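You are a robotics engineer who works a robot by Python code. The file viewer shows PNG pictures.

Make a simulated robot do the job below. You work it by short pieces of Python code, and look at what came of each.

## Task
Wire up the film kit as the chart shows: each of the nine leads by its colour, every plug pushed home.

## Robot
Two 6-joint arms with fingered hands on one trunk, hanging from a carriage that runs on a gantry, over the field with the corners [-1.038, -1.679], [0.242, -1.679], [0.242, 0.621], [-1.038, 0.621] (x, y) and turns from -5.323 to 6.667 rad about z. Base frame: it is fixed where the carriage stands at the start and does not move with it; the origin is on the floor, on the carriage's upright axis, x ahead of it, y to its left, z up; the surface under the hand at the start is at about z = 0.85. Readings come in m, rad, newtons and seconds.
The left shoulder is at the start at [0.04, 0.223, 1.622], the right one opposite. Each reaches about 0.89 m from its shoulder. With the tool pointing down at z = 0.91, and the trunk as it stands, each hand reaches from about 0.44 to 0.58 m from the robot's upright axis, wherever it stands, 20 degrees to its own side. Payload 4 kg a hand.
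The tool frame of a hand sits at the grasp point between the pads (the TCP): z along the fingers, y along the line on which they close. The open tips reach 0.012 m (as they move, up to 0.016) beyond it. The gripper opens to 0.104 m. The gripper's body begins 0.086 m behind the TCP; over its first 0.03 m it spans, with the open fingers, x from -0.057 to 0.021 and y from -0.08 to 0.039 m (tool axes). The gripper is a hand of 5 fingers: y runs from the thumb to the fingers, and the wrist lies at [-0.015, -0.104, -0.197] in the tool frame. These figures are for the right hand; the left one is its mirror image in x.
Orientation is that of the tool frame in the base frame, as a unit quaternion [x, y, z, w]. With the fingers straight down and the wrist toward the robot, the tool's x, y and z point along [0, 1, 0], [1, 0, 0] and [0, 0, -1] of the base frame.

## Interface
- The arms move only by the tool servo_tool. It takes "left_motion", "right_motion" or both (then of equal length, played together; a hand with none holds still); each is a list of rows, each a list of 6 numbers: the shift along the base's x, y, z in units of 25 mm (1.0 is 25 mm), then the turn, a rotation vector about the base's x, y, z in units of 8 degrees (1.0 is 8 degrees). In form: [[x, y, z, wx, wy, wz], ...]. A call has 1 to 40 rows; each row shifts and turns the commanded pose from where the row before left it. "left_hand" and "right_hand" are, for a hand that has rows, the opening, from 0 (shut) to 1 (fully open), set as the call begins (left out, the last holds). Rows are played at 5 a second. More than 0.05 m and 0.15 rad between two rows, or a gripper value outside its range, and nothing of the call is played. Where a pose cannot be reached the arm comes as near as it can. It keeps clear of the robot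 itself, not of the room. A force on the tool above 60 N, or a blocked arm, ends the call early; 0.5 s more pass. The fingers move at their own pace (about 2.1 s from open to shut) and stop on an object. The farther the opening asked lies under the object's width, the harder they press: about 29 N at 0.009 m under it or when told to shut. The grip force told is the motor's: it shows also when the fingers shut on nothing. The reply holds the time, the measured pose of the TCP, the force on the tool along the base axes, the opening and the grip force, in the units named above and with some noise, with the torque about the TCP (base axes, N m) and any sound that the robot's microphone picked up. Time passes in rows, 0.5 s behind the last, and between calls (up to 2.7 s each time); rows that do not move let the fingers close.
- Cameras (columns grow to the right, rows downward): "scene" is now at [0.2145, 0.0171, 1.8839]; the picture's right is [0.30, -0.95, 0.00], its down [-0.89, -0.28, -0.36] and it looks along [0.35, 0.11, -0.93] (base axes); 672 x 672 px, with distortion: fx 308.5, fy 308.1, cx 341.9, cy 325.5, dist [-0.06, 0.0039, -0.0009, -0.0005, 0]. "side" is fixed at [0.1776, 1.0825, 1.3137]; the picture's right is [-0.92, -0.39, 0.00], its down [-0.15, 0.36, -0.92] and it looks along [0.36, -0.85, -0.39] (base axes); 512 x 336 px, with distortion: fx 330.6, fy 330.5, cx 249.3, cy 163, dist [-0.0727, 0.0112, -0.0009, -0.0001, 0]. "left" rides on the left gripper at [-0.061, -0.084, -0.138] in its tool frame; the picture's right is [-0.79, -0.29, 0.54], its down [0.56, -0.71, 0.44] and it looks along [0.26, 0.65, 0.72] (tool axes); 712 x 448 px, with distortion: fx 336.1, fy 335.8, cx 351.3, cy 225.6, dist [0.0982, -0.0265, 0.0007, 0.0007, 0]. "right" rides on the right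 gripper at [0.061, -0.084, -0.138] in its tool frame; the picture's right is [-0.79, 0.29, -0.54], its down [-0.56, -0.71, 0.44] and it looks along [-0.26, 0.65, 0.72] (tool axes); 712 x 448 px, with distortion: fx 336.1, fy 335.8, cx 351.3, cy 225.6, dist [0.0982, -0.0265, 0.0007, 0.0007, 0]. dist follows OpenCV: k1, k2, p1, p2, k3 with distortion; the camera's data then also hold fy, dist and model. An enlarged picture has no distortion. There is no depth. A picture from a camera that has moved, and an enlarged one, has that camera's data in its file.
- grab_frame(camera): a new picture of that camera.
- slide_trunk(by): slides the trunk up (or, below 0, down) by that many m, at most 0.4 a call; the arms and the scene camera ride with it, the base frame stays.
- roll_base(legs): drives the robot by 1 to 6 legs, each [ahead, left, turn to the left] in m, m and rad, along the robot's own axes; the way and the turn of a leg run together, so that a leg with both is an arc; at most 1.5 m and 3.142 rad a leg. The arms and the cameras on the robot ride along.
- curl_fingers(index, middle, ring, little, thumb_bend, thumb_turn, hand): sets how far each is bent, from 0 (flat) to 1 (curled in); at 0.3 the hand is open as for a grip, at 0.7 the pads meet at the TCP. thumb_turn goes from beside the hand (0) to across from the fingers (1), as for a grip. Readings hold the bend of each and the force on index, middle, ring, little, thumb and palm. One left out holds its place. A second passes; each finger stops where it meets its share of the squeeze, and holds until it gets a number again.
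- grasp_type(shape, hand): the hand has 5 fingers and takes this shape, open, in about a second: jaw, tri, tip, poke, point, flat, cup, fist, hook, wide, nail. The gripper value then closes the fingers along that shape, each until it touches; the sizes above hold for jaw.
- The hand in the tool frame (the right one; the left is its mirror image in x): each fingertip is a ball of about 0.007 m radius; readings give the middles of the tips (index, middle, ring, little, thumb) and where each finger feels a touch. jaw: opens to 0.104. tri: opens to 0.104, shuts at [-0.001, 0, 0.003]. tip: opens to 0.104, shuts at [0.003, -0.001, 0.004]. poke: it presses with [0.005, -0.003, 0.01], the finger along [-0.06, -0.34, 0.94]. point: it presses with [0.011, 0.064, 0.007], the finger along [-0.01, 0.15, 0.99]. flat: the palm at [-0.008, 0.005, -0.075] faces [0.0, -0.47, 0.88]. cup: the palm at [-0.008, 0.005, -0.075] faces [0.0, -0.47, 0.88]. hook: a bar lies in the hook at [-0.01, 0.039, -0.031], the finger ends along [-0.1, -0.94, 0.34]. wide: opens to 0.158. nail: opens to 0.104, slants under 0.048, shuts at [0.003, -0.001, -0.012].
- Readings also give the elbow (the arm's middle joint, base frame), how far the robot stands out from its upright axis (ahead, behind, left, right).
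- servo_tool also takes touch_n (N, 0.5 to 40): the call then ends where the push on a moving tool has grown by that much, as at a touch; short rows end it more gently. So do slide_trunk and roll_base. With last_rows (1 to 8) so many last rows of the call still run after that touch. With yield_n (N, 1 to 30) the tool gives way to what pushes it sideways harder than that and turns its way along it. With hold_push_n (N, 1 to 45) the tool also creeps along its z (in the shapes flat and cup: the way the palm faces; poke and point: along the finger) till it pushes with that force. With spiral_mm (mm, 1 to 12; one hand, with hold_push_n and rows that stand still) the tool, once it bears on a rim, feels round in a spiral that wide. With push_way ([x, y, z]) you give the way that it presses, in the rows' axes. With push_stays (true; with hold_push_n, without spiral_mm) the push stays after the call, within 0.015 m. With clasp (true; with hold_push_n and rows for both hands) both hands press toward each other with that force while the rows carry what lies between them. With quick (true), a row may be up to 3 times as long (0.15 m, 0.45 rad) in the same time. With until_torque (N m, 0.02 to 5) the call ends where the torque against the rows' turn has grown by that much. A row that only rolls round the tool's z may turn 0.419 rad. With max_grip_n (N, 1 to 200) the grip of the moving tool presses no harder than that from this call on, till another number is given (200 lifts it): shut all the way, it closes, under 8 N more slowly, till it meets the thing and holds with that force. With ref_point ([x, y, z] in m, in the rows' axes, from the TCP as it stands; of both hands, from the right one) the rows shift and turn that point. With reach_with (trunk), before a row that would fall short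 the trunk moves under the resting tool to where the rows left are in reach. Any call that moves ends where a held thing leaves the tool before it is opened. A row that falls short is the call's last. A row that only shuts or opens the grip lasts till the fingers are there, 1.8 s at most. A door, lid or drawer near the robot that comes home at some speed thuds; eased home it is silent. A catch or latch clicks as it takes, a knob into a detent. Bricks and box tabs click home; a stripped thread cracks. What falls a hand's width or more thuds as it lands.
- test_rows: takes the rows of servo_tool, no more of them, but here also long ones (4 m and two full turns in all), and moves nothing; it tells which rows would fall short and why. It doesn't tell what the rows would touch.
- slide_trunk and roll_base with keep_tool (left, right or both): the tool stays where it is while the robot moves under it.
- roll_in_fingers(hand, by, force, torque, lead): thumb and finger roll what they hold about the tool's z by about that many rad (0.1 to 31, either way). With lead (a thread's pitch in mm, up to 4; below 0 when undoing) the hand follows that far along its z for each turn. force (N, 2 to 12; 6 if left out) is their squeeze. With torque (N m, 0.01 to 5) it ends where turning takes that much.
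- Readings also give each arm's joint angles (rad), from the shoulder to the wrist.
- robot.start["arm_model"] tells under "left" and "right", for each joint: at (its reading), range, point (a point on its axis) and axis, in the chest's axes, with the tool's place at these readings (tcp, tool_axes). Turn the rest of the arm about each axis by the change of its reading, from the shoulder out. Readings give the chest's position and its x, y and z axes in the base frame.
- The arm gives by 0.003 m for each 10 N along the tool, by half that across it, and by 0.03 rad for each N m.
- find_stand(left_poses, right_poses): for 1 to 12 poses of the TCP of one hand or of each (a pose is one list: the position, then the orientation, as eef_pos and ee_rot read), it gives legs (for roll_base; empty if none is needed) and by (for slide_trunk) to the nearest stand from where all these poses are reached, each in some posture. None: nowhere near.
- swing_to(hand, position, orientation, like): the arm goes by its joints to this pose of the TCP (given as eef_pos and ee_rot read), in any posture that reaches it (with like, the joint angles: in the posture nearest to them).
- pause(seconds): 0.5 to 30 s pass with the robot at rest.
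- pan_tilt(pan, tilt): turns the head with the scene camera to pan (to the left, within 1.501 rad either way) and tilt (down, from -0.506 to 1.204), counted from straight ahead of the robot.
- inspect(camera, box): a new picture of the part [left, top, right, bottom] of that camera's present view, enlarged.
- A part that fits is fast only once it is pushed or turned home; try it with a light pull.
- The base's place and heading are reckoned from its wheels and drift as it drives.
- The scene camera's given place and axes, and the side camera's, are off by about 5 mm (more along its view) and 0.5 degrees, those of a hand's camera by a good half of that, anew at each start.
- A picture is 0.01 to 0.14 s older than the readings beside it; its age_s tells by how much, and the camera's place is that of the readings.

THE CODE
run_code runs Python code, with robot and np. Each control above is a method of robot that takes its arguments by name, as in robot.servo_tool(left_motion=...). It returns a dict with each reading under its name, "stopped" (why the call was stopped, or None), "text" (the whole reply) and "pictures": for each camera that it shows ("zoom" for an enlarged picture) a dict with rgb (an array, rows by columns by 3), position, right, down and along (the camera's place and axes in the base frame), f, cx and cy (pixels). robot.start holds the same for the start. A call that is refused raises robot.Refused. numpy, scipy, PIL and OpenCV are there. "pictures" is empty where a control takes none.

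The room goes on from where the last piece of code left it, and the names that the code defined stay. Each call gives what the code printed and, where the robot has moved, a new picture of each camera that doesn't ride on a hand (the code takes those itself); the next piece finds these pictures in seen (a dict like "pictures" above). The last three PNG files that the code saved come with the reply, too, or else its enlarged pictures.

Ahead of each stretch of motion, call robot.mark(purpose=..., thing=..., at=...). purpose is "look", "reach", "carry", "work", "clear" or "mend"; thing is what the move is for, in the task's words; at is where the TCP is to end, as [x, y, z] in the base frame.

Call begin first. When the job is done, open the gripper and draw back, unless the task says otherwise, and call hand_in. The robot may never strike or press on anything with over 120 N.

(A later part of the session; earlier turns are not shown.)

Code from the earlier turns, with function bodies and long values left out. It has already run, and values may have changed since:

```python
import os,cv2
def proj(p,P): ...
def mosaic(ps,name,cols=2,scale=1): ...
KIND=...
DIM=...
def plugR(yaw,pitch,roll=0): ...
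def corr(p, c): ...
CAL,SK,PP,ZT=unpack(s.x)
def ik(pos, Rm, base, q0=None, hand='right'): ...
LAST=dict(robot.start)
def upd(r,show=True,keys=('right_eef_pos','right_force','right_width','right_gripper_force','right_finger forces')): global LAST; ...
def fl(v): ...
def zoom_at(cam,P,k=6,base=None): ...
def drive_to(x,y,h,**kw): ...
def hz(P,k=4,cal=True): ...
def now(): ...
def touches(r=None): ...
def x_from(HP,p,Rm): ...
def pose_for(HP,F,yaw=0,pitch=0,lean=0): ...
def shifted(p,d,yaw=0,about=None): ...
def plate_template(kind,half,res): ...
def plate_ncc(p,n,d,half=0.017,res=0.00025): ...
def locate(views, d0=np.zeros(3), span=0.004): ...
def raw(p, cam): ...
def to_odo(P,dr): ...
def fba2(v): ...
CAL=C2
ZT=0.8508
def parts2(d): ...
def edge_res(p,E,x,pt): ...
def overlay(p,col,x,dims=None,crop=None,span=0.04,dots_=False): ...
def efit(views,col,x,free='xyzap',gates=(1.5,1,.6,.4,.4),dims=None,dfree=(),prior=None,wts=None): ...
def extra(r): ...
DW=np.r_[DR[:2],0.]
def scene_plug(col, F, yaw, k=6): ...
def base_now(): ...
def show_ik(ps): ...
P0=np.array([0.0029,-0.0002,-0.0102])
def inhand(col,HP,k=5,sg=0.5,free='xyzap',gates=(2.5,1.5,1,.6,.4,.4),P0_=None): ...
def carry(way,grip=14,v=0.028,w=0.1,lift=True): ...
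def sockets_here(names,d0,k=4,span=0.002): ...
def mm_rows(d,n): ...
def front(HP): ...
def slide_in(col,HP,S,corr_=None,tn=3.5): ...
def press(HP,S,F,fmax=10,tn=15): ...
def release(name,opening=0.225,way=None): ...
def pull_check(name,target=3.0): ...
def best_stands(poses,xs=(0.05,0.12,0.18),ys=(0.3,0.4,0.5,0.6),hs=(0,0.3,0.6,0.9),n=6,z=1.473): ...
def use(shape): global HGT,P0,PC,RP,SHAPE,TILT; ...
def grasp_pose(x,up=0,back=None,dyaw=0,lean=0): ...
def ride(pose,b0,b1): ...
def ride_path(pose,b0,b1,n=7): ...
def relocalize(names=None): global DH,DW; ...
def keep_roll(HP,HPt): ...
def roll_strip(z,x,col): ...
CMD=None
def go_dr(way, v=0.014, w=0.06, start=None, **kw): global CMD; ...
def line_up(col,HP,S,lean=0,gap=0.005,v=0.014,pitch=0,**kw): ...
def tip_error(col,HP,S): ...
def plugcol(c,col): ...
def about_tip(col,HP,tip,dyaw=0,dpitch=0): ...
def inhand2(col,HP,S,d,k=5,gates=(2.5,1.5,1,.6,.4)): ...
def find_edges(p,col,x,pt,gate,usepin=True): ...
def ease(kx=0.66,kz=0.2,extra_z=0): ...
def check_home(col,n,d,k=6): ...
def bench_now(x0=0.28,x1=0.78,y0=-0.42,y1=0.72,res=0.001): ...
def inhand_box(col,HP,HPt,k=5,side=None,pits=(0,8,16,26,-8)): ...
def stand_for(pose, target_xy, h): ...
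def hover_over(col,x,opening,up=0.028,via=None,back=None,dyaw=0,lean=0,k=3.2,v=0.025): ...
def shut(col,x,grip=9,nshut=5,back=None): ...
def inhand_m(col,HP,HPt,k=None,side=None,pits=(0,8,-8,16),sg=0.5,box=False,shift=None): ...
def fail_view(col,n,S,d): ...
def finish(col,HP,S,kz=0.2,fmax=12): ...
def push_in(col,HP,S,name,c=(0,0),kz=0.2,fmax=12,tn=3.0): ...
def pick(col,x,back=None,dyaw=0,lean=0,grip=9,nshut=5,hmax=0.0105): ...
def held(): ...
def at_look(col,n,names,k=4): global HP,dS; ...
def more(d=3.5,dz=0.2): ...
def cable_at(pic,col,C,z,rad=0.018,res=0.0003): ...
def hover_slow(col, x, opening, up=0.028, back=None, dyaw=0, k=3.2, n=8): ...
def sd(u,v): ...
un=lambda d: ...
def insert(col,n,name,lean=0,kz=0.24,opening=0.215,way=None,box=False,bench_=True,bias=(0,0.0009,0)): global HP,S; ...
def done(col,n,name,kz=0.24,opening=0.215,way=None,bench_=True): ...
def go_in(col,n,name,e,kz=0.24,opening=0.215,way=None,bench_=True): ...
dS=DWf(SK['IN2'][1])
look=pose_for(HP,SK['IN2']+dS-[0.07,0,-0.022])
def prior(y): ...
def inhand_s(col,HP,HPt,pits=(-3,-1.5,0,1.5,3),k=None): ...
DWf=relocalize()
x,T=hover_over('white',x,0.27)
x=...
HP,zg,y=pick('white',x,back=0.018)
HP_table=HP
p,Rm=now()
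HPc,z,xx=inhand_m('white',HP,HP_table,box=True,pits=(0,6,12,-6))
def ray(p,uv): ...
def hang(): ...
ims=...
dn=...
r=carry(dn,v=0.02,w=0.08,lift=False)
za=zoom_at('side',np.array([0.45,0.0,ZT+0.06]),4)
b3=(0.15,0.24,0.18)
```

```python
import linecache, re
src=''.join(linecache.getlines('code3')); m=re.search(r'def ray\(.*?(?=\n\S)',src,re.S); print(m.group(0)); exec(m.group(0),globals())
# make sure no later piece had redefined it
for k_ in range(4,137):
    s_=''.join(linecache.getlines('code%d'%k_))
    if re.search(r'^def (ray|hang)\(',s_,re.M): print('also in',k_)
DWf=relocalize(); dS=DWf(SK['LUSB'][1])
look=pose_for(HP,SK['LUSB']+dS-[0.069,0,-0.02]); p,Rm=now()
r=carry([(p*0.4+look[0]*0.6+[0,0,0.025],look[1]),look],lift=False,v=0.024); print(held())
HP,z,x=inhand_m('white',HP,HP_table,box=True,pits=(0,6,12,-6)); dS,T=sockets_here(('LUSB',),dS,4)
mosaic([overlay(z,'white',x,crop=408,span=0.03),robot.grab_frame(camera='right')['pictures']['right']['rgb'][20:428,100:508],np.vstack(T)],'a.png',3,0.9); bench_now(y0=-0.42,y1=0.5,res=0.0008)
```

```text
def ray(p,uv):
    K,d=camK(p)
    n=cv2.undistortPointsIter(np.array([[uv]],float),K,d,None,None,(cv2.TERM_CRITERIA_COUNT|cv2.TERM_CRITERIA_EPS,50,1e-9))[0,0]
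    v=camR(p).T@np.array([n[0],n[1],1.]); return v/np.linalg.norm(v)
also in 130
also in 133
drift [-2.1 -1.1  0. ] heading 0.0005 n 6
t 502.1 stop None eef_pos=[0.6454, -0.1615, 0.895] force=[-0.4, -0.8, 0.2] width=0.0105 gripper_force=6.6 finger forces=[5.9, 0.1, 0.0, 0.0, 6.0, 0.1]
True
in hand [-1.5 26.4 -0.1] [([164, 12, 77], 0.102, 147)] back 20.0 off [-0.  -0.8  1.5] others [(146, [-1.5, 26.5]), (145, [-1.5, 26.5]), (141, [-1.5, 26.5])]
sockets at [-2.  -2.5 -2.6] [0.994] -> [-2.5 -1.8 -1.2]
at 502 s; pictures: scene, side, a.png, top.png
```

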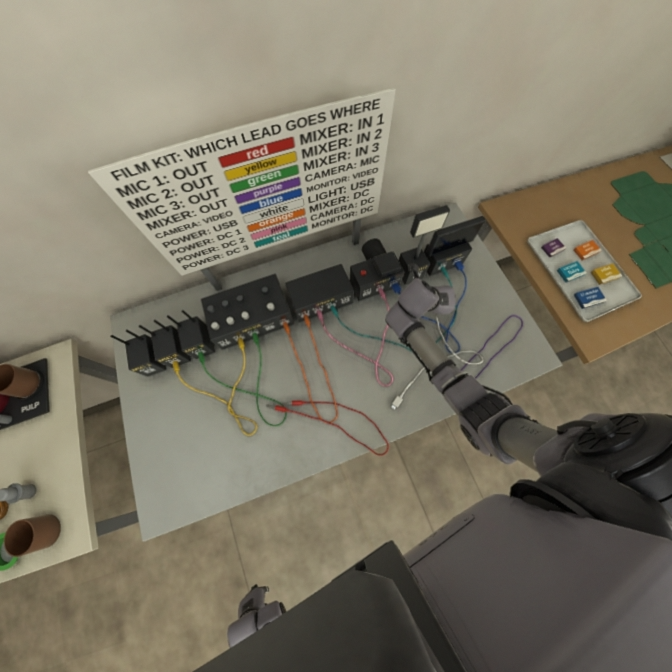

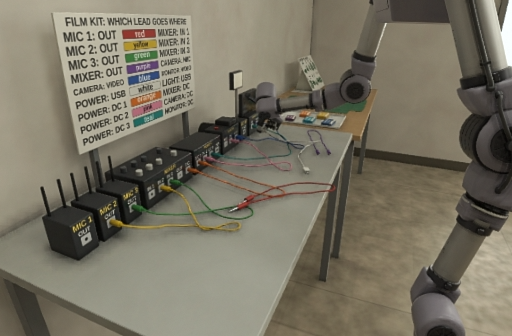

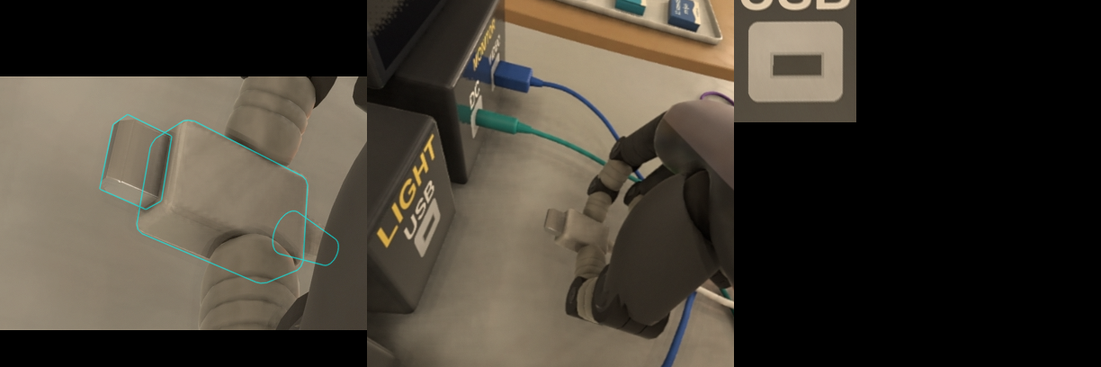

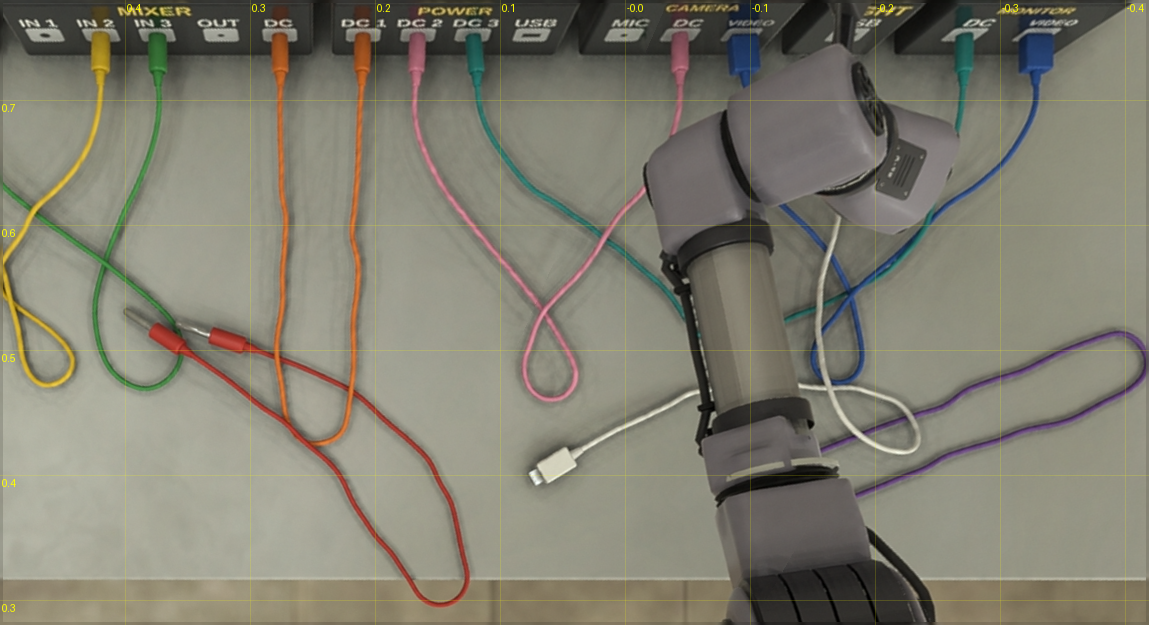

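```python
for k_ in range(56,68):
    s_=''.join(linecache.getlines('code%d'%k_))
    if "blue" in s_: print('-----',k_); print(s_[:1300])
for pt in (26,20,15,10,0):
    a,Ri=pose_for(HP,SK['LUSB']+dS,0,pt); cam=a+Ri@[0.061,-0.084,-0.138]; wr=a+Ri@[-0.015,-0.104,-0.197]
    print(pt,'cam',cam.round(3),'wrist',wr.round(3),'body',[(a+Ri@c).round(3).tolist() for c in ([0.021,0.039,-0.116],[0.021,-0.08,-0.116])])
```

```text
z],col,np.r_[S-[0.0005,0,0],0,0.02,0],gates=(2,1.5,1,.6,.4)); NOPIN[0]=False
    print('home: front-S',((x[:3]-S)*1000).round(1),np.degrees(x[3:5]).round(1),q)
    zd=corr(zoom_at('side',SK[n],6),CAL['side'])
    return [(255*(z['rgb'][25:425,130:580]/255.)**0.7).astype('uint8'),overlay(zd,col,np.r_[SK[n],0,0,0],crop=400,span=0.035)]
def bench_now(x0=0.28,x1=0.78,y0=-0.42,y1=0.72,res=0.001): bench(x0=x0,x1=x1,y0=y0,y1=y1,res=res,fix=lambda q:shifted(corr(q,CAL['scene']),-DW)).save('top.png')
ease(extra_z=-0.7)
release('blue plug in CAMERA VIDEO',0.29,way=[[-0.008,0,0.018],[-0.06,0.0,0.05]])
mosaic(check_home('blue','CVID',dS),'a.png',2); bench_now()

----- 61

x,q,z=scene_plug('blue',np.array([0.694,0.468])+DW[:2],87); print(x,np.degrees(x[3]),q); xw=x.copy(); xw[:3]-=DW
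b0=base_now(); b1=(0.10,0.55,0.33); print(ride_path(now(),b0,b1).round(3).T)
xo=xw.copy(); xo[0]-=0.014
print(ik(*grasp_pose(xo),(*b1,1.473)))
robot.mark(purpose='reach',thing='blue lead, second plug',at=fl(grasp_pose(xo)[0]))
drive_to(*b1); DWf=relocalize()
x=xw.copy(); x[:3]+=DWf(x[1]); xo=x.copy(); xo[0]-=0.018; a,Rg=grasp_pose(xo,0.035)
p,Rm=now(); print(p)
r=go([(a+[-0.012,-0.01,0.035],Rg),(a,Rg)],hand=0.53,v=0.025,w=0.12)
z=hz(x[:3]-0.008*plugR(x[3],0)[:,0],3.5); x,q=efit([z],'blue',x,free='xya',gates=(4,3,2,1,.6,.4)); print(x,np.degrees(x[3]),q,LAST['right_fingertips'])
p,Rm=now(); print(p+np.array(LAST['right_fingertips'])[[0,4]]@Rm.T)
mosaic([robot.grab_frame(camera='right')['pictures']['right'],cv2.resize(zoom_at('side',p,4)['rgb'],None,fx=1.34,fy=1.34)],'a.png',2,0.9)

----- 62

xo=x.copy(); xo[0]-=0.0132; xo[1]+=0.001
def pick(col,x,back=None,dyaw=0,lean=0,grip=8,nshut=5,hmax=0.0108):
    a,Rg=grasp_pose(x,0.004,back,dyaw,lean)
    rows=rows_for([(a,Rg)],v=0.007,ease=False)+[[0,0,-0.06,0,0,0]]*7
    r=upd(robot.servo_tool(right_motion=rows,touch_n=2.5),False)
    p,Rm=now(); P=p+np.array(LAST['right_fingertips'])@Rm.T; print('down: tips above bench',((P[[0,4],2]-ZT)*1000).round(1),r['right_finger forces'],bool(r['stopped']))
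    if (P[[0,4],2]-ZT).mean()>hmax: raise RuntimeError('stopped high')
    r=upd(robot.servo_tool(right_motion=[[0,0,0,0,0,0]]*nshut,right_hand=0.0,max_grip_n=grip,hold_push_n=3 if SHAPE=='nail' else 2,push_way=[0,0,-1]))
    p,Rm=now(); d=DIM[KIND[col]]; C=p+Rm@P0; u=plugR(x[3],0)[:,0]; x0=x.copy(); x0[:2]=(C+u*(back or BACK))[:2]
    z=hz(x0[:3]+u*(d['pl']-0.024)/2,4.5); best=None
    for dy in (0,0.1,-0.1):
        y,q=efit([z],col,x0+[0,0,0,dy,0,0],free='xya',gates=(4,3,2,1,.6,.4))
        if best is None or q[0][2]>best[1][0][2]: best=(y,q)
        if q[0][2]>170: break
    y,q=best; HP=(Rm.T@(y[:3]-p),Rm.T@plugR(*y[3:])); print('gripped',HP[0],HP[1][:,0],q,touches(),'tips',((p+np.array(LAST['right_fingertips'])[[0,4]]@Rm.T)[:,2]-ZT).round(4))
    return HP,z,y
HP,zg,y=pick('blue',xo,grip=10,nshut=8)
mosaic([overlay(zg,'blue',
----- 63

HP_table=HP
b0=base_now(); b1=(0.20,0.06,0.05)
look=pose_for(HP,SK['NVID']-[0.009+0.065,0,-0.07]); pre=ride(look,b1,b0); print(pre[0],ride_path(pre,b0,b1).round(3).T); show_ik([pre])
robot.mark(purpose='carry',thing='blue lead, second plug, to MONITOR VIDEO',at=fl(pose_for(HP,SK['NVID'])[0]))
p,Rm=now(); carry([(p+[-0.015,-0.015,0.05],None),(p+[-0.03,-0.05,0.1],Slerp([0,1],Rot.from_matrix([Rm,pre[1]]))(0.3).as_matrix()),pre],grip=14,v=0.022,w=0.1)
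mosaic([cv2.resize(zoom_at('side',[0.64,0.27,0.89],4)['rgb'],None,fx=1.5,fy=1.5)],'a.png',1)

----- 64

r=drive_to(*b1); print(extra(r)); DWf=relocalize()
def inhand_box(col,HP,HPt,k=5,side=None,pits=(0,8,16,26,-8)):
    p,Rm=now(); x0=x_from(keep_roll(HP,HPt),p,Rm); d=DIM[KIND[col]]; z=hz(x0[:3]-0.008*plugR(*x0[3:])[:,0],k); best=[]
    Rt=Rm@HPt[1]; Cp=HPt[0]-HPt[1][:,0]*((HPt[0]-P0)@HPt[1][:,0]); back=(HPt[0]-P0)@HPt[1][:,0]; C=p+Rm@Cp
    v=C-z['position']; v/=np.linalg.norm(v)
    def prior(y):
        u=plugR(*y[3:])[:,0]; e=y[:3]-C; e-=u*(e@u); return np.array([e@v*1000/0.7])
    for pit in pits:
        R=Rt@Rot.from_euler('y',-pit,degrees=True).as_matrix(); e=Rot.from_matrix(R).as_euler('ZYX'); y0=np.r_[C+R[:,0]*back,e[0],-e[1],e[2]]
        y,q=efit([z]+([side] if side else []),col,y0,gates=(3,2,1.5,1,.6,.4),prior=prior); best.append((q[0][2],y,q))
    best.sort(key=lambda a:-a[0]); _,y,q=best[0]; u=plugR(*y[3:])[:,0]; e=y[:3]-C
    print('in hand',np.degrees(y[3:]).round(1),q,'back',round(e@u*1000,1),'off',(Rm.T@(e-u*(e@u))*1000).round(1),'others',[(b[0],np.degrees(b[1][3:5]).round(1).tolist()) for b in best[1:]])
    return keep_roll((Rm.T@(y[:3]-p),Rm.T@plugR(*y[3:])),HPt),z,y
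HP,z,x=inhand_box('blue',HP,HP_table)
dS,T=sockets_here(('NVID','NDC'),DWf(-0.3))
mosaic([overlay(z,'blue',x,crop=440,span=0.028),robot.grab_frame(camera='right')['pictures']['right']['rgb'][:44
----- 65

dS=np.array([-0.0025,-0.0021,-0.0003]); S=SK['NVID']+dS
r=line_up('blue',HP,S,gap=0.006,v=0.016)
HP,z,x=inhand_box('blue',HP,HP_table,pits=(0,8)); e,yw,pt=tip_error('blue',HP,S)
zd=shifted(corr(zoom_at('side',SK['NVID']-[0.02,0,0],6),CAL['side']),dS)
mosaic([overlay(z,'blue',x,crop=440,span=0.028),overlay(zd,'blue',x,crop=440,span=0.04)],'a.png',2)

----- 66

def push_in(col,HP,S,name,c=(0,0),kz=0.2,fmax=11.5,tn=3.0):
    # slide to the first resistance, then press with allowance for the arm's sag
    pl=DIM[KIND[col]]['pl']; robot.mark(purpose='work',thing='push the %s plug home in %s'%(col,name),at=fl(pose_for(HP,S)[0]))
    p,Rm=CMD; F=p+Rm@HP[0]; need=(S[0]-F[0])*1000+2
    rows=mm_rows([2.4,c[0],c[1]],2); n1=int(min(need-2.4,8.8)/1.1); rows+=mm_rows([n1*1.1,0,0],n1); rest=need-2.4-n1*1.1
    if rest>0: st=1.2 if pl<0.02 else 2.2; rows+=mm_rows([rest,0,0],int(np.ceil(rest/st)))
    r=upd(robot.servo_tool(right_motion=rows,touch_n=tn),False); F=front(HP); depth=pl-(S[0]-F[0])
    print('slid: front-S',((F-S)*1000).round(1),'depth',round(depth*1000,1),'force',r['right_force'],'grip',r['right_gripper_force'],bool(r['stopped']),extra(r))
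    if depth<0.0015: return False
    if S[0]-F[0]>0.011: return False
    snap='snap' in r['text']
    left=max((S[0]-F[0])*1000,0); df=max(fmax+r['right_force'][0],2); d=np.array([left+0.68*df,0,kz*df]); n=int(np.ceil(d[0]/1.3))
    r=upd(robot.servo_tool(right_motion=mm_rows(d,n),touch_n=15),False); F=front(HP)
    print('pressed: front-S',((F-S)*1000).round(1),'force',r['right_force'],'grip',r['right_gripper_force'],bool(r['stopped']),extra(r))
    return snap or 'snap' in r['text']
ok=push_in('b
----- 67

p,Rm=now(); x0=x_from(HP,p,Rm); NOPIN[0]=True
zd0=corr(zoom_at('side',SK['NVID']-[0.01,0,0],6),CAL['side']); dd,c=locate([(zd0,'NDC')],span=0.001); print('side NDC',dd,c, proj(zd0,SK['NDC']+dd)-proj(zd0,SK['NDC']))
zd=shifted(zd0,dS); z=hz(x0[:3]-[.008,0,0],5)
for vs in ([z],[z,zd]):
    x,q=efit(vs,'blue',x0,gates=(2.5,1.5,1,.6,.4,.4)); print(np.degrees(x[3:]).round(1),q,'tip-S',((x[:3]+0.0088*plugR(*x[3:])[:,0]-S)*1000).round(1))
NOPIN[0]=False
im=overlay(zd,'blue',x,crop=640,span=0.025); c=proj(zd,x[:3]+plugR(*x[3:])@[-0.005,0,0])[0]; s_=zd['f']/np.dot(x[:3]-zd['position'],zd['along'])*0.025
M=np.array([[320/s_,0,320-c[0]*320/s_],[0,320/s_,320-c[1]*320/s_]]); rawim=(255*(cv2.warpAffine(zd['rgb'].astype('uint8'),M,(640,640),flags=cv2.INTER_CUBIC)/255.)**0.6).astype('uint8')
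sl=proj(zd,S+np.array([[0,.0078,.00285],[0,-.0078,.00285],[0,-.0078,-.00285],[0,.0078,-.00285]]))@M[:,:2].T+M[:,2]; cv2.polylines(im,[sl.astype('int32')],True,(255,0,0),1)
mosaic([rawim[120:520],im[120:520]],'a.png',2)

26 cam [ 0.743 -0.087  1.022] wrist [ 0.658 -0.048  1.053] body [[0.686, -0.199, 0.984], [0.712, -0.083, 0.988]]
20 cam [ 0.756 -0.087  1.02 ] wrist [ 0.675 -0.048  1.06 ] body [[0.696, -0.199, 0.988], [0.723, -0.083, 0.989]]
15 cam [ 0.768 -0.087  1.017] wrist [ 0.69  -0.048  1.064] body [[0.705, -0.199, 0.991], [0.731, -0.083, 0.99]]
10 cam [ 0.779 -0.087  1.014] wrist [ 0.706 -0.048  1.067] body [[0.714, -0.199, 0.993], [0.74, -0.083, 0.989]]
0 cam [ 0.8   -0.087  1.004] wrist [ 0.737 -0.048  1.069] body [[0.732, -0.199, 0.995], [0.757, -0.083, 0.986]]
at 502 s; pictures: none, as the robot has not moved
```

```python
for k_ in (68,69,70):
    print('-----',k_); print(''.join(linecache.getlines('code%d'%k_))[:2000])
mosaic([cv2.resize(zoom_at('side',[0.74,-0.12,1.0],4)['rgb'],None,fx=1.5,fy=1.5)],'a.png',1)
```

```text
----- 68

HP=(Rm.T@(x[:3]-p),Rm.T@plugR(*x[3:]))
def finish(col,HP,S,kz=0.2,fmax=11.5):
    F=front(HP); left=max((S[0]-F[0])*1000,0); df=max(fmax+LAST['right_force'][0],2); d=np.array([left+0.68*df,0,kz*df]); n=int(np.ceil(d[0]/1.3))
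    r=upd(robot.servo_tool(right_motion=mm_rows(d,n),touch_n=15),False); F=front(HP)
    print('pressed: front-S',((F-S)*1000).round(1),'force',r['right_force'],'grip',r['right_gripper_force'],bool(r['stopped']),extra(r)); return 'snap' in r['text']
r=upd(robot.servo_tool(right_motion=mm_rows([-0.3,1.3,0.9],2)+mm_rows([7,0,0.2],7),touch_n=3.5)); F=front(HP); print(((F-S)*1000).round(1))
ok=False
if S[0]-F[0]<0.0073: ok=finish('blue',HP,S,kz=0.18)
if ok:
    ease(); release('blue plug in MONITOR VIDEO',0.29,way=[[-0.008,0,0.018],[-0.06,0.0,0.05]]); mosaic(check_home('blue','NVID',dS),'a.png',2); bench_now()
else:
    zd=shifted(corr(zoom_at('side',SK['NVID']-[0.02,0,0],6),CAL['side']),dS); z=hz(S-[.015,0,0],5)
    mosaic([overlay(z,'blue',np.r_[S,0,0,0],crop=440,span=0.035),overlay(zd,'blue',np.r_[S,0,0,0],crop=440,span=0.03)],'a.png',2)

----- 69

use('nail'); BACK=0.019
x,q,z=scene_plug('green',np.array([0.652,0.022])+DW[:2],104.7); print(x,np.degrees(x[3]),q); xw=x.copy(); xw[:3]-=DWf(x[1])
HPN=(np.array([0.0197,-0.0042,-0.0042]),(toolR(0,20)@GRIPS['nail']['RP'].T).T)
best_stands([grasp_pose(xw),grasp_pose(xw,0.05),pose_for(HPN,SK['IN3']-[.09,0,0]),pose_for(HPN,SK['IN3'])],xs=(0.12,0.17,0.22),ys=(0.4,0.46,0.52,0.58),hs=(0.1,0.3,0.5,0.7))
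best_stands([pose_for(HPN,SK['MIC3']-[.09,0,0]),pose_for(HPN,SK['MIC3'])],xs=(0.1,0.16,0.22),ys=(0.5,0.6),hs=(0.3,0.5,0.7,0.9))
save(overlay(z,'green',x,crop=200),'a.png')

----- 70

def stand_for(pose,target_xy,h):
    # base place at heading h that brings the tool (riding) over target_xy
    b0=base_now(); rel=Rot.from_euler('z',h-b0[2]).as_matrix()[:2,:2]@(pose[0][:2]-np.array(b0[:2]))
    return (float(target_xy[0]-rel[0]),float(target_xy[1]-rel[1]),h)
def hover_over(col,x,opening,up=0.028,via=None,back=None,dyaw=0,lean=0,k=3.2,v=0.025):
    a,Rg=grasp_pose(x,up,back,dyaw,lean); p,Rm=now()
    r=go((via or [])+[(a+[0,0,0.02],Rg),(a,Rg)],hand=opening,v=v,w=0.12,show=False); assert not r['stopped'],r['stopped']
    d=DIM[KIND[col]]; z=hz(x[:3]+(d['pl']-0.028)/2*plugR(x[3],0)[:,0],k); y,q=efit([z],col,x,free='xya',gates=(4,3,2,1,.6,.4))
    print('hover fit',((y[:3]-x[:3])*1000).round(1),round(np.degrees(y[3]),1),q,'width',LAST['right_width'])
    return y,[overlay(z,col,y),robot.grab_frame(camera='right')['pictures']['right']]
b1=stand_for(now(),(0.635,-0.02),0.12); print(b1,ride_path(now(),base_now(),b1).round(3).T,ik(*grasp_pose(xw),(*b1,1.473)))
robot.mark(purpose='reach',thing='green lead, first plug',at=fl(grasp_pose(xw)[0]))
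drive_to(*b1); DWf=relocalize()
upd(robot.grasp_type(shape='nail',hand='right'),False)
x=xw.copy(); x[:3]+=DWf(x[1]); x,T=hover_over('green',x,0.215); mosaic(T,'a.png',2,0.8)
at 502 s; pictures: a.png
```

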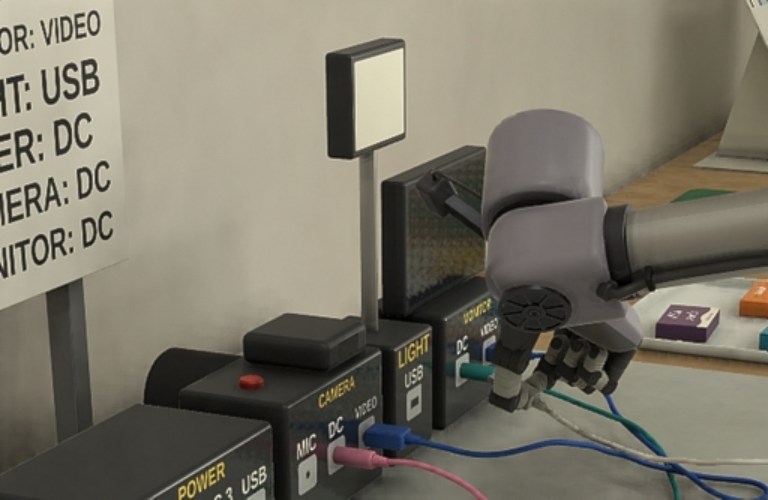

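```python
HPk=HP
p,Rm=now(); x0=x_from(HP,p,Rm); z=hz(x0[:3]-0.008*plugR(*x0[3:])[:,0],5)
y,q=efit([z],'white',x0,free='xyzapr',gates=(1.5,1,.6,.4,.4)); print(np.degrees(y[3:]).round(1),((y[:3]-x0[:3])*1000).round(1),q)
dS=np.array([-0.0025,-0.0013,-0.0002]); S=SK['LUSB']+dS+[0,0.0006,0.0002]
r=line_up('white',HP,S,gap=0.0045,v=0.012,pitch=13); print(r['right_force'],r['right_finger forces'])
def inhand_b(col,HP,k=5,sg=0.7,side=None,pits=(0,5,-5)):
    p,Rm=now(); x0=x_from(HP,p,Rm); z=hz(x0[:3]-0.008*plugR(*x0[3:])[:,0],k); back=(HP[0]-P0)@HP[1][:,0]; C=x0[:3]-plugR(*x0[3:])[:,0]*back
    v=C-z['position']; v/=np.linalg.norm(v); best=[]
    def prior(y):
        u=plugR(*y[3:])[:,0]; e=y[:3]-C; e-=u*(e@u); return np.array([e@v*1000/sg])
    for pit in pits:
        y0=x0.copy(); y0[4]+=np.radians(pit); y0[:3]=C+plugR(*y0[3:])[:,0]*back
        y,q=efit([z]+([side] if side else []),col,y0,gates=(2.5,1.5,1,.6,.4),prior=prior); best.append((q[0][2],y,q))
    best.sort(key=lambda a:-a[0]); _,y,q=best[0]
    print('in hand',np.degrees(y[3:]).round(1),q,[(b[0],np.degrees(b[1][3:5]).round(1).tolist()) for b in best[1:]])
    return (Rm.T@(y[:3]-p),Rm.T@plugR(*y[3:])),z,y
HP,z,x=inhand_b('white',HP); e,yw,pt=tip_error('white',HP,S); fail_view('white','LUSB',S,dS)
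```

```text
[-2.  25.  -3.5] [-0.1 -1.5 -2.8] [([186, 12, 78], 0.041, 175)]
[-0.3, 0.3, 0.1] [5.9, 0.0, 0.0, 0.1, 5.9, 0.0]
in hand [-1.8 10.   0.2] [([185, 19, 25], 0.109, 121)] [(121, [-1.7, 10.1]), (117, [-1.7, 10.3])]
tip-S [-4.9 -2.1 -3.2] yaw,pitch -1.6 10.1 reading-cmd [-1.2  1.8  3.1]
at 504 s; pictures: scene, side, a.png
```

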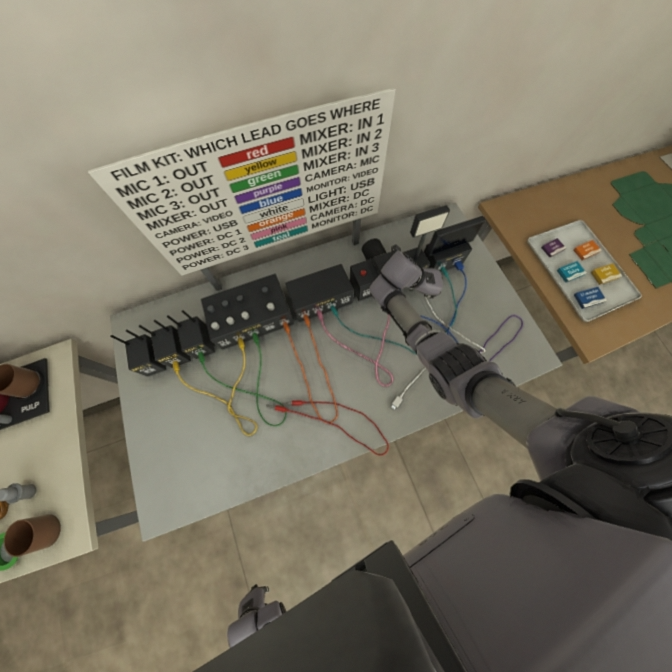

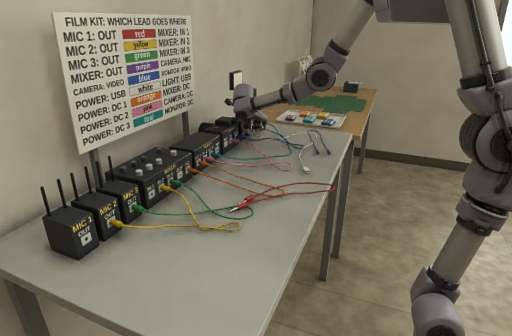

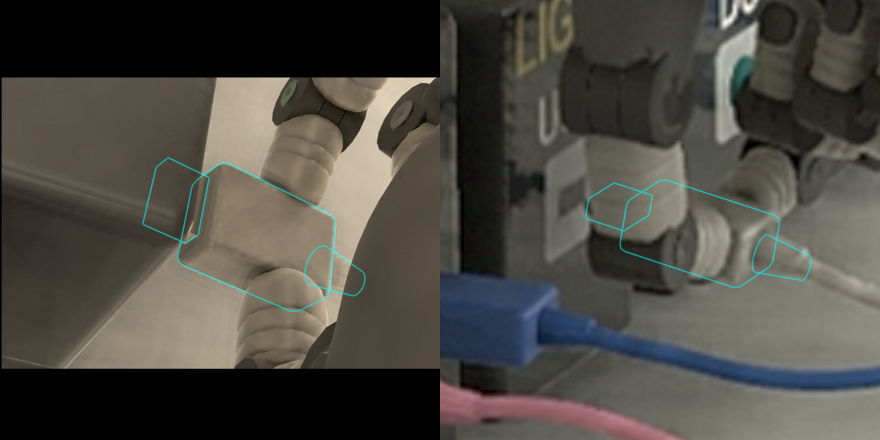

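```python
robot.mark(purpose='work',thing='push the white plug home in LIGHT USB',at=fl(pose_for(HP,S,0,10)[0]))
r=upd(robot.servo_tool(right_motion=mm_rows([2.6,1.0,1.1],2)+mm_rows([8,0,0.5],8),touch_n=2.5),False); F=front(HP)
p,Rm=now(); tip=F+(Rm@HP[1])[:,0]*0.009; print('tip-S',((tip-S)*1000).round(1),r['right_force'],r['right_gripper_force'],r['stopped'],extra(r))
HP,z,x=inhand_b('white',HP); tip=x[:3]+plugR(*x[3:])[:,0]*0.009; print('tip-S',((tip-S)*1000).round(1)); fail_view('white','LUSB',S,dS)
```

```text
tip-S [-0.5 -0.8  0.2] [-1.1, -0.8, -0.2] 9.6 stopped in row 10 (right hand): the force on the tool changed by as much as was asked; the commanded pose now lies on the row's line, as far along as the tool got []
in hand [-5.1  6.5  0.1] [([127, 19, 26], 0.064, 117)] [(108, [-4.5, 10.4]), (90, [-6.5, 10.3])]
tip-S [-0.5 -2.9 -1.6]
at 506 s; pictures: scene, side, a.png
```

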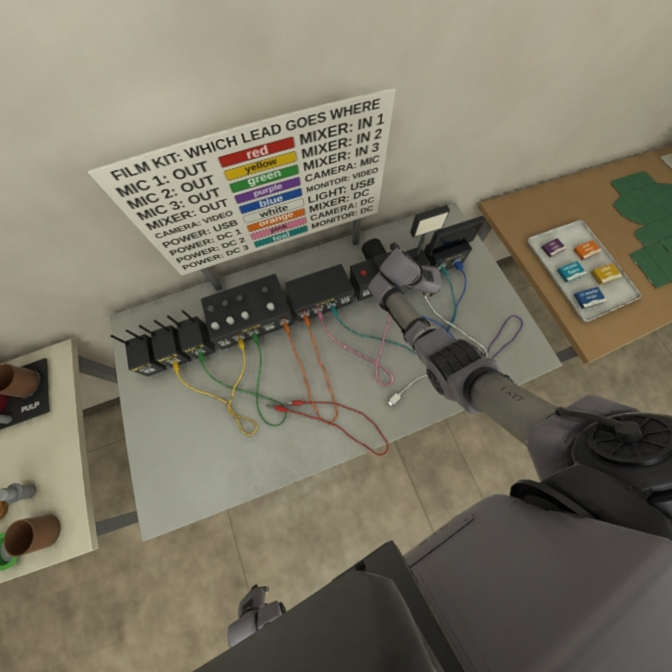

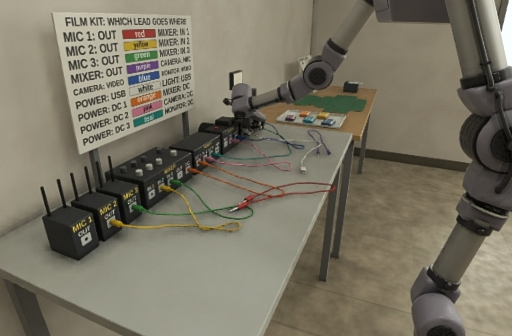

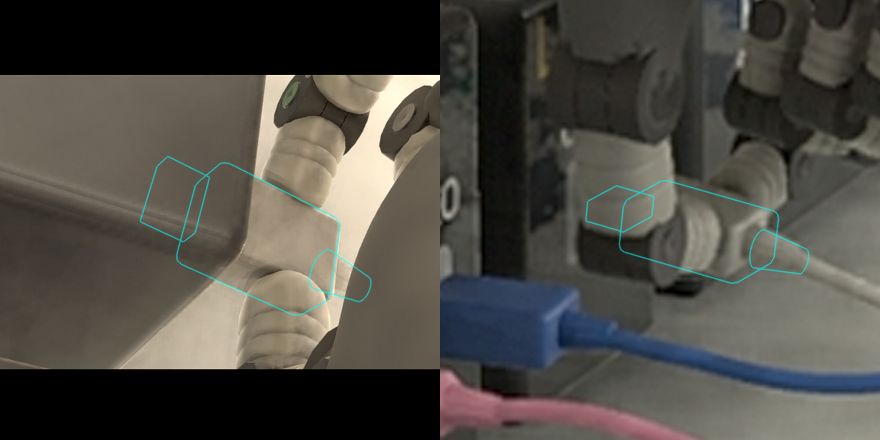

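```python
pc,Rc=CMD; Rw=plugR(np.radians(-1.6),np.radians(10.1),np.radians(0.2)); Fw=S+np.array([-4.9,-2.1,-3.2])/1000-Rw[:,0]*DIM['usb']['pl']
HP2=(Rc.T@(Fw-pc),Rc.T@Rw); HP=HP2
p,Rm=now(); x0=x_from(HP,p,Rm); print(np.degrees(x0[3:]).round(1),((x0[:3]+plugR(*x0[3:])[:,0]*0.009-S)*1000).round(1),LAST['right_width'],touches())
def side_big(col,x,n,d,span=0.03,N=660,avg=3):
    zs=[corr(zoom_at('side',SK[n]-[0.022,0,0],6),CAL['side']) for _ in range(avg)]; zd=shifted(zs[0],d); rgb=np.mean([z_['rgb'].astype(float) for z_ in zs],0); zd=dict(zd); zd['rgb']=rgb.astype('uint8')
    c=proj(zd,SK[n]+d-[0.022,0,0])[0]; s_=zd['f']/np.dot(SK[n]+d-zd['position'],zd['along'])*span; k=N/2/s_
    M=np.array([[k,0,N/2-c[0]*k],[0,k,N/2-c[1]*k]]); raw=(255*(cv2.warpAffine(zd['rgb'],M,(N,N),flags=cv2.INTER_CUBIC)/255.)**0.6).astype('uint8'); im=raw.copy()
    D=DIM[KIND[col]]; R=plugR(*x[3:])
    def poly(P,colr,closed=True): cv2.polylines(im,[(proj(zd,np.array(P))@M[:,:2].T+M[:,2]).round().astype('int32')],closed,colr,1,cv2.LINE_AA)
    if 'w' in D:
        for xx in (0,-D['L']): poly([x[:3]+R@[xx,a*D['w'],b*D['h']] for a,b in ((1,1),(1,-1),(-1,-1),(-1,1))],(0,255,255))
        for a,b in ((1,1),(1,-1),(-1,1)): poly([x[:3]+R@[xx,a*D['w'],b*D['h']] for xx in (0,-D['L'])],(0,255,255),False)
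        poly([x[:3]+R@[D['pl'],a*(D['pw']-.0012),b*(D['ph']-.0012)] for a,b in ((1,1),(1,-1),(-1,-1),(-1,1))],(255,255,0))
        poly([x[:3]+R@[-D['L']-xx,0,0] for xx in (0,0.03)],(0,255,0),False)
    poly(SK[n]+d+np.array([[0,.0066,.0028],[0,-.0066,.0028],[0,-.0066,-.0028],[0,.0066,-.0028]]),(255,0,0))
    return zd,raw,im
zd,raw,im=side_big('white',x0,'LUSB',dS); mosaic([raw[130:530],im[130:530]],'a.png',2)
```

```text
[-1.8 10.1  0.3] [-0.5 -0.7  0.1] 0.0115 [array([ 0.005 ,  0.0068, -0.0101]), array([ 0.0017, -0.0109, -0.0094])]
at 506 s; pictures: a.png
```

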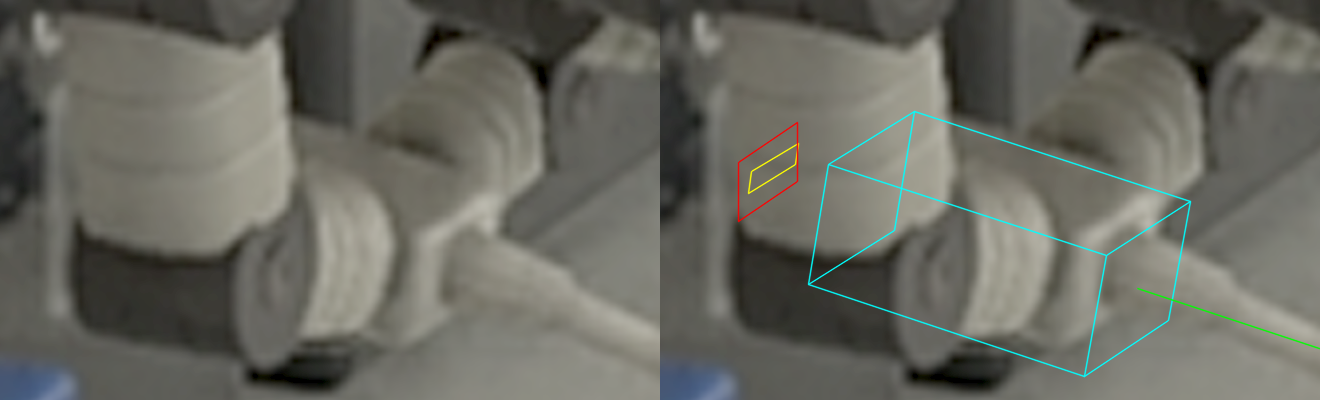

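```python
r=upd(robot.servo_tool(right_motion=mm_rows([0.3,0.4,-1.2],2)+mm_rows([5,0,0.3],5),touch_n=3),False)
p,Rm=now(); x0=x_from(HP,p,Rm); print(((x0[:3]+plugR(*x0[3:])[:,0]*0.009-S)*1000).round(1),r['right_force'],r['right_gripper_force'],r['stopped'],extra(r))
zd,raw2,im=side_big('white',x0,'LUSB',dS); mosaic([raw[130:530],raw2[130:530],im[130:530],hz(x0[:3]-[0.01,0,0],5)['rgb'][24:424,26:686]],'a.png',2)
```

```text
[ 2.8 -1.4  1.7] [-1.6, -1.5, 0.2] 12.7 stopped in row 7 (right hand): the force on the tool changed by as much as was asked; the commanded pose now lies on the row's line, as far along as the tool got []
at 508 s; pictures: scene, side, a.png
```

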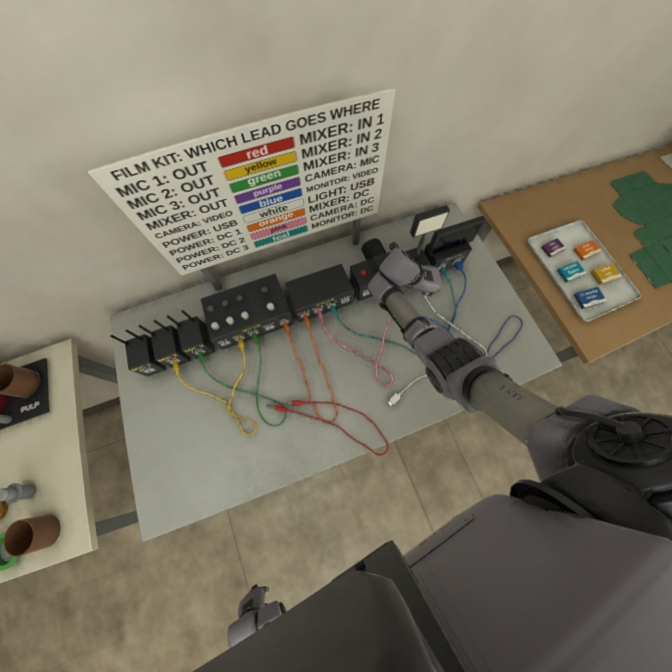

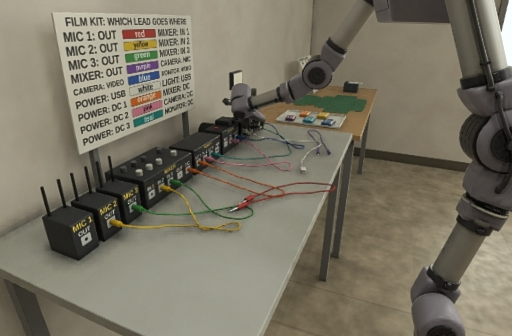

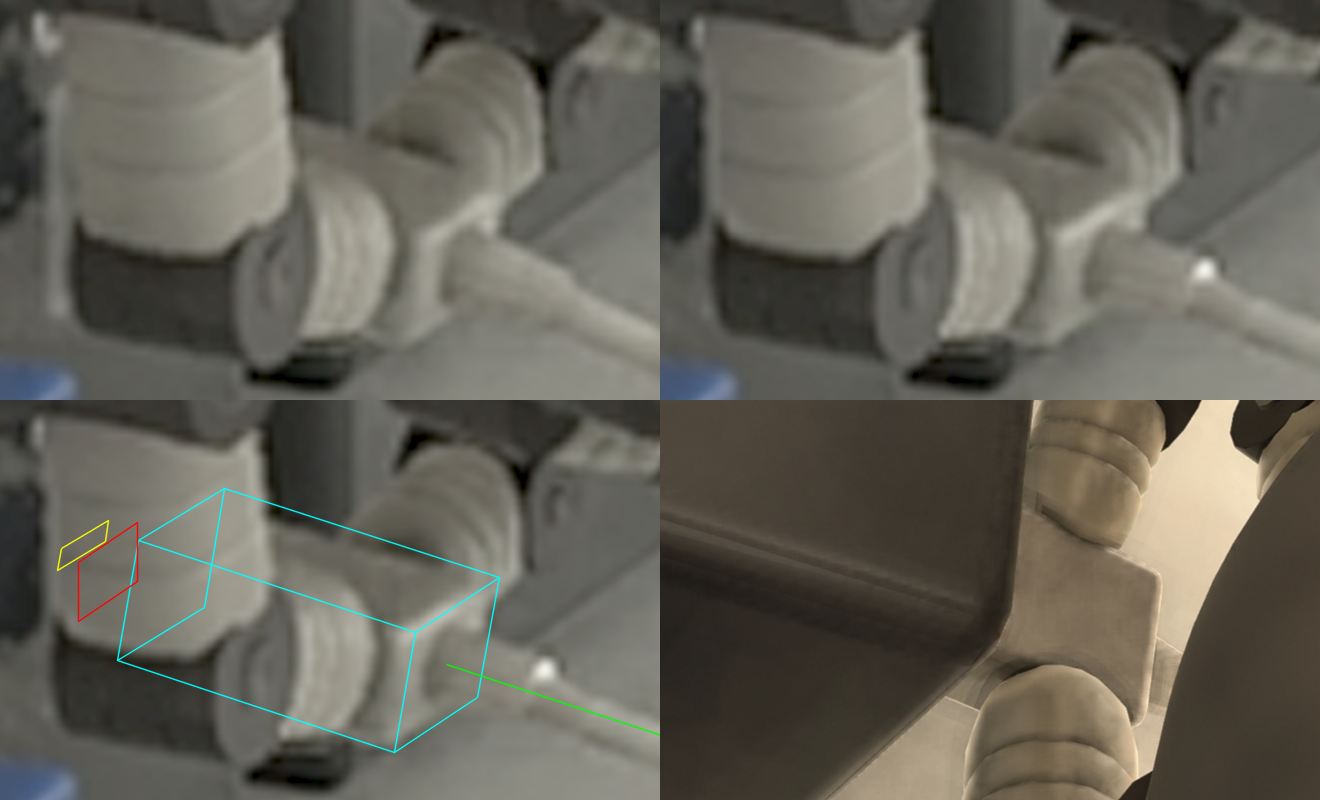

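```python
r=upd(robot.servo_tool(right_motion=mm_rows([1.8,-0.2,2.6],3)+mm_rows([11,0,2.9],9),touch_n=15),False)
p,Rm=now(); x0=x_from(HP,p,Rm); print(((x0[:3]-S)*1000).round(1),r['right_force'],r['right_gripper_force'],r['stopped'],extra(r))
ok='snap' in r['text']
zd,raw3,im=side_big('white',np.r_[SK['LUSB']+dS,0,0,0],'LUSB',dS); mosaic([raw3[130:530],im[130:530]],'a.png',2)
```

```text
[-0.9 -0.6  1.7] [-11.9, -1.0, 0.0] 13.8 None []
at 511 s; pictures: scene, side, a.png
```

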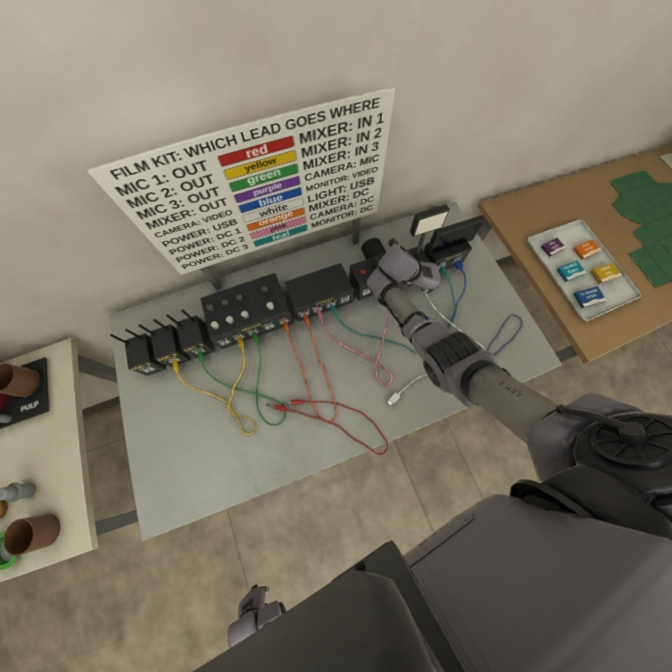

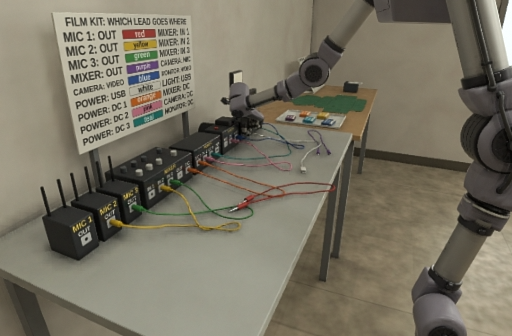

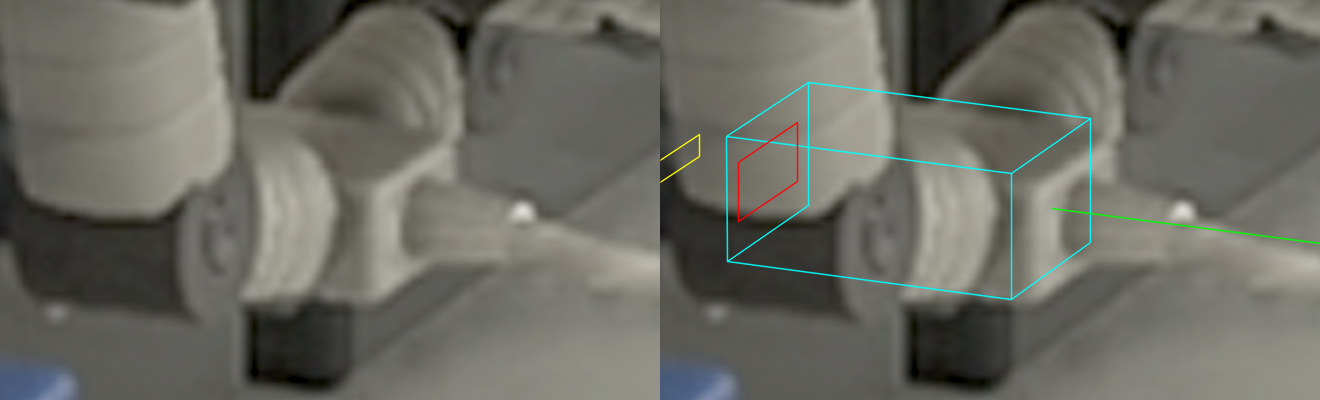

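```python
print(LAST['right_finger forces'],touches())
ok=more(4.0,0.4)
p,Rm=now(); x0=x_from(HP,p,Rm); print(((x0[:3]-S)*1000).round(1))
zd,raw3,im=side_big('white',np.r_[SK['LUSB']+dS,0,0,0],'LUSB',dS); mosaic([raw3[130:530],im[130:530]],'a.png',2)
```

```text
[13.2, 0.0, 0.0, 0.1, 11.5, 0.0] [array([ 0.0057,  0.0066, -0.01  ]), array([ 0.0002, -0.0108, -0.01  ])]
more [-11.1, -1.0, -0.6] 13.6 ['heard: snap']
[ 3.3 -1.1  2.7]
at 512 s; pictures: scene, side, a.png
```

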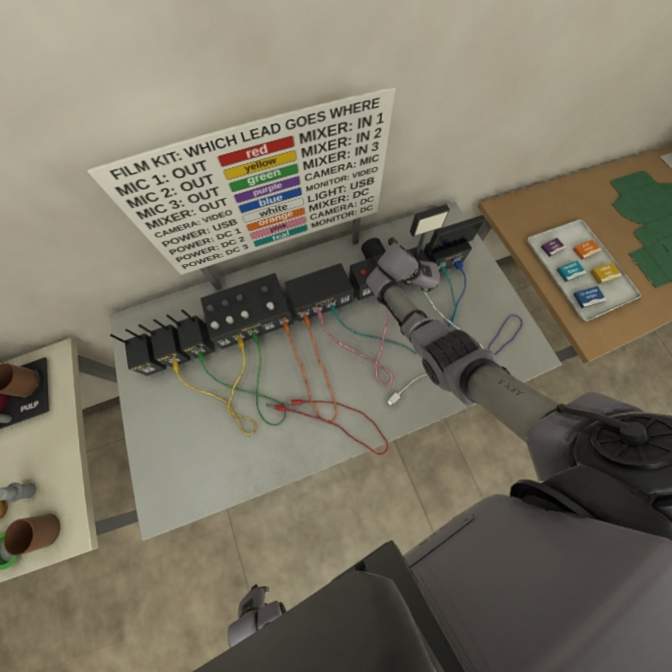

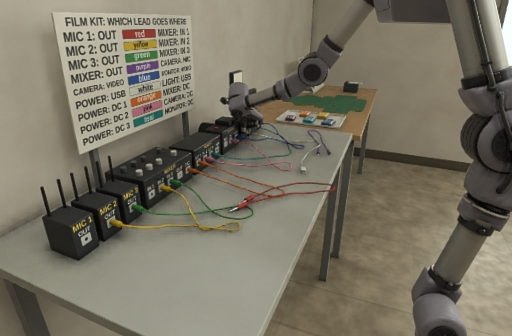

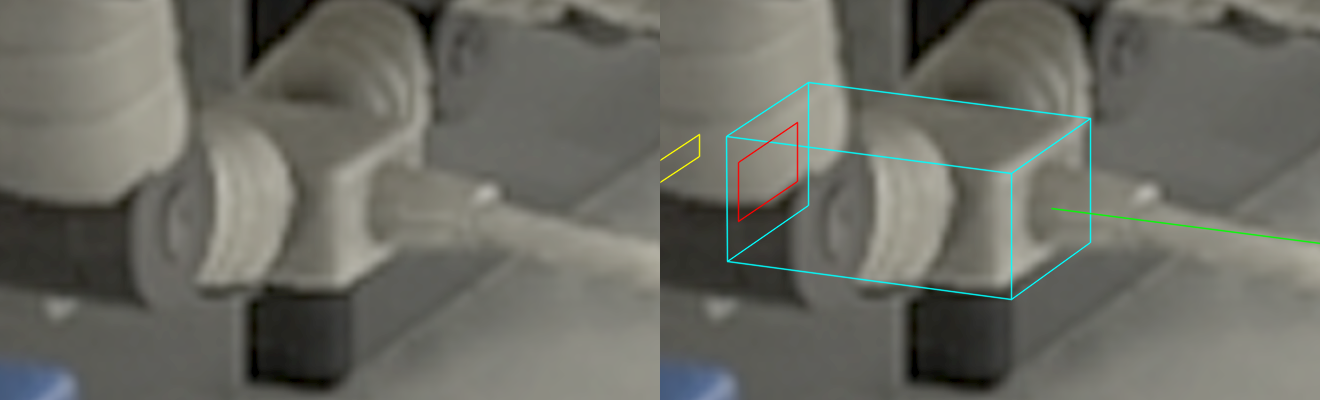

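```python
done('white','LUSB','LIGHT USB',kz=0.24,opening=0.27,way=[[-0.012,0,0.018],[-0.075,0,0.05]])
```

```text
eased [0.0, -1.9, -2.6] []
t 516.7 stop None eef_pos=[0.6377, -0.1615, 0.9296] force=[-0.7, 0.4, -1.0] width=0.0287 gripper_force=0.0 finger forces=[0.2, 0.0, 0.0, 0.0, 0.0, 0.1]
[]
home: front-S [ 0.3 -0.2  1.3] [-2.6 -0.1] [([245, 53, 0], 0.013, 233)]
at 517 s; pictures: scene, side, a.png, top.png
```

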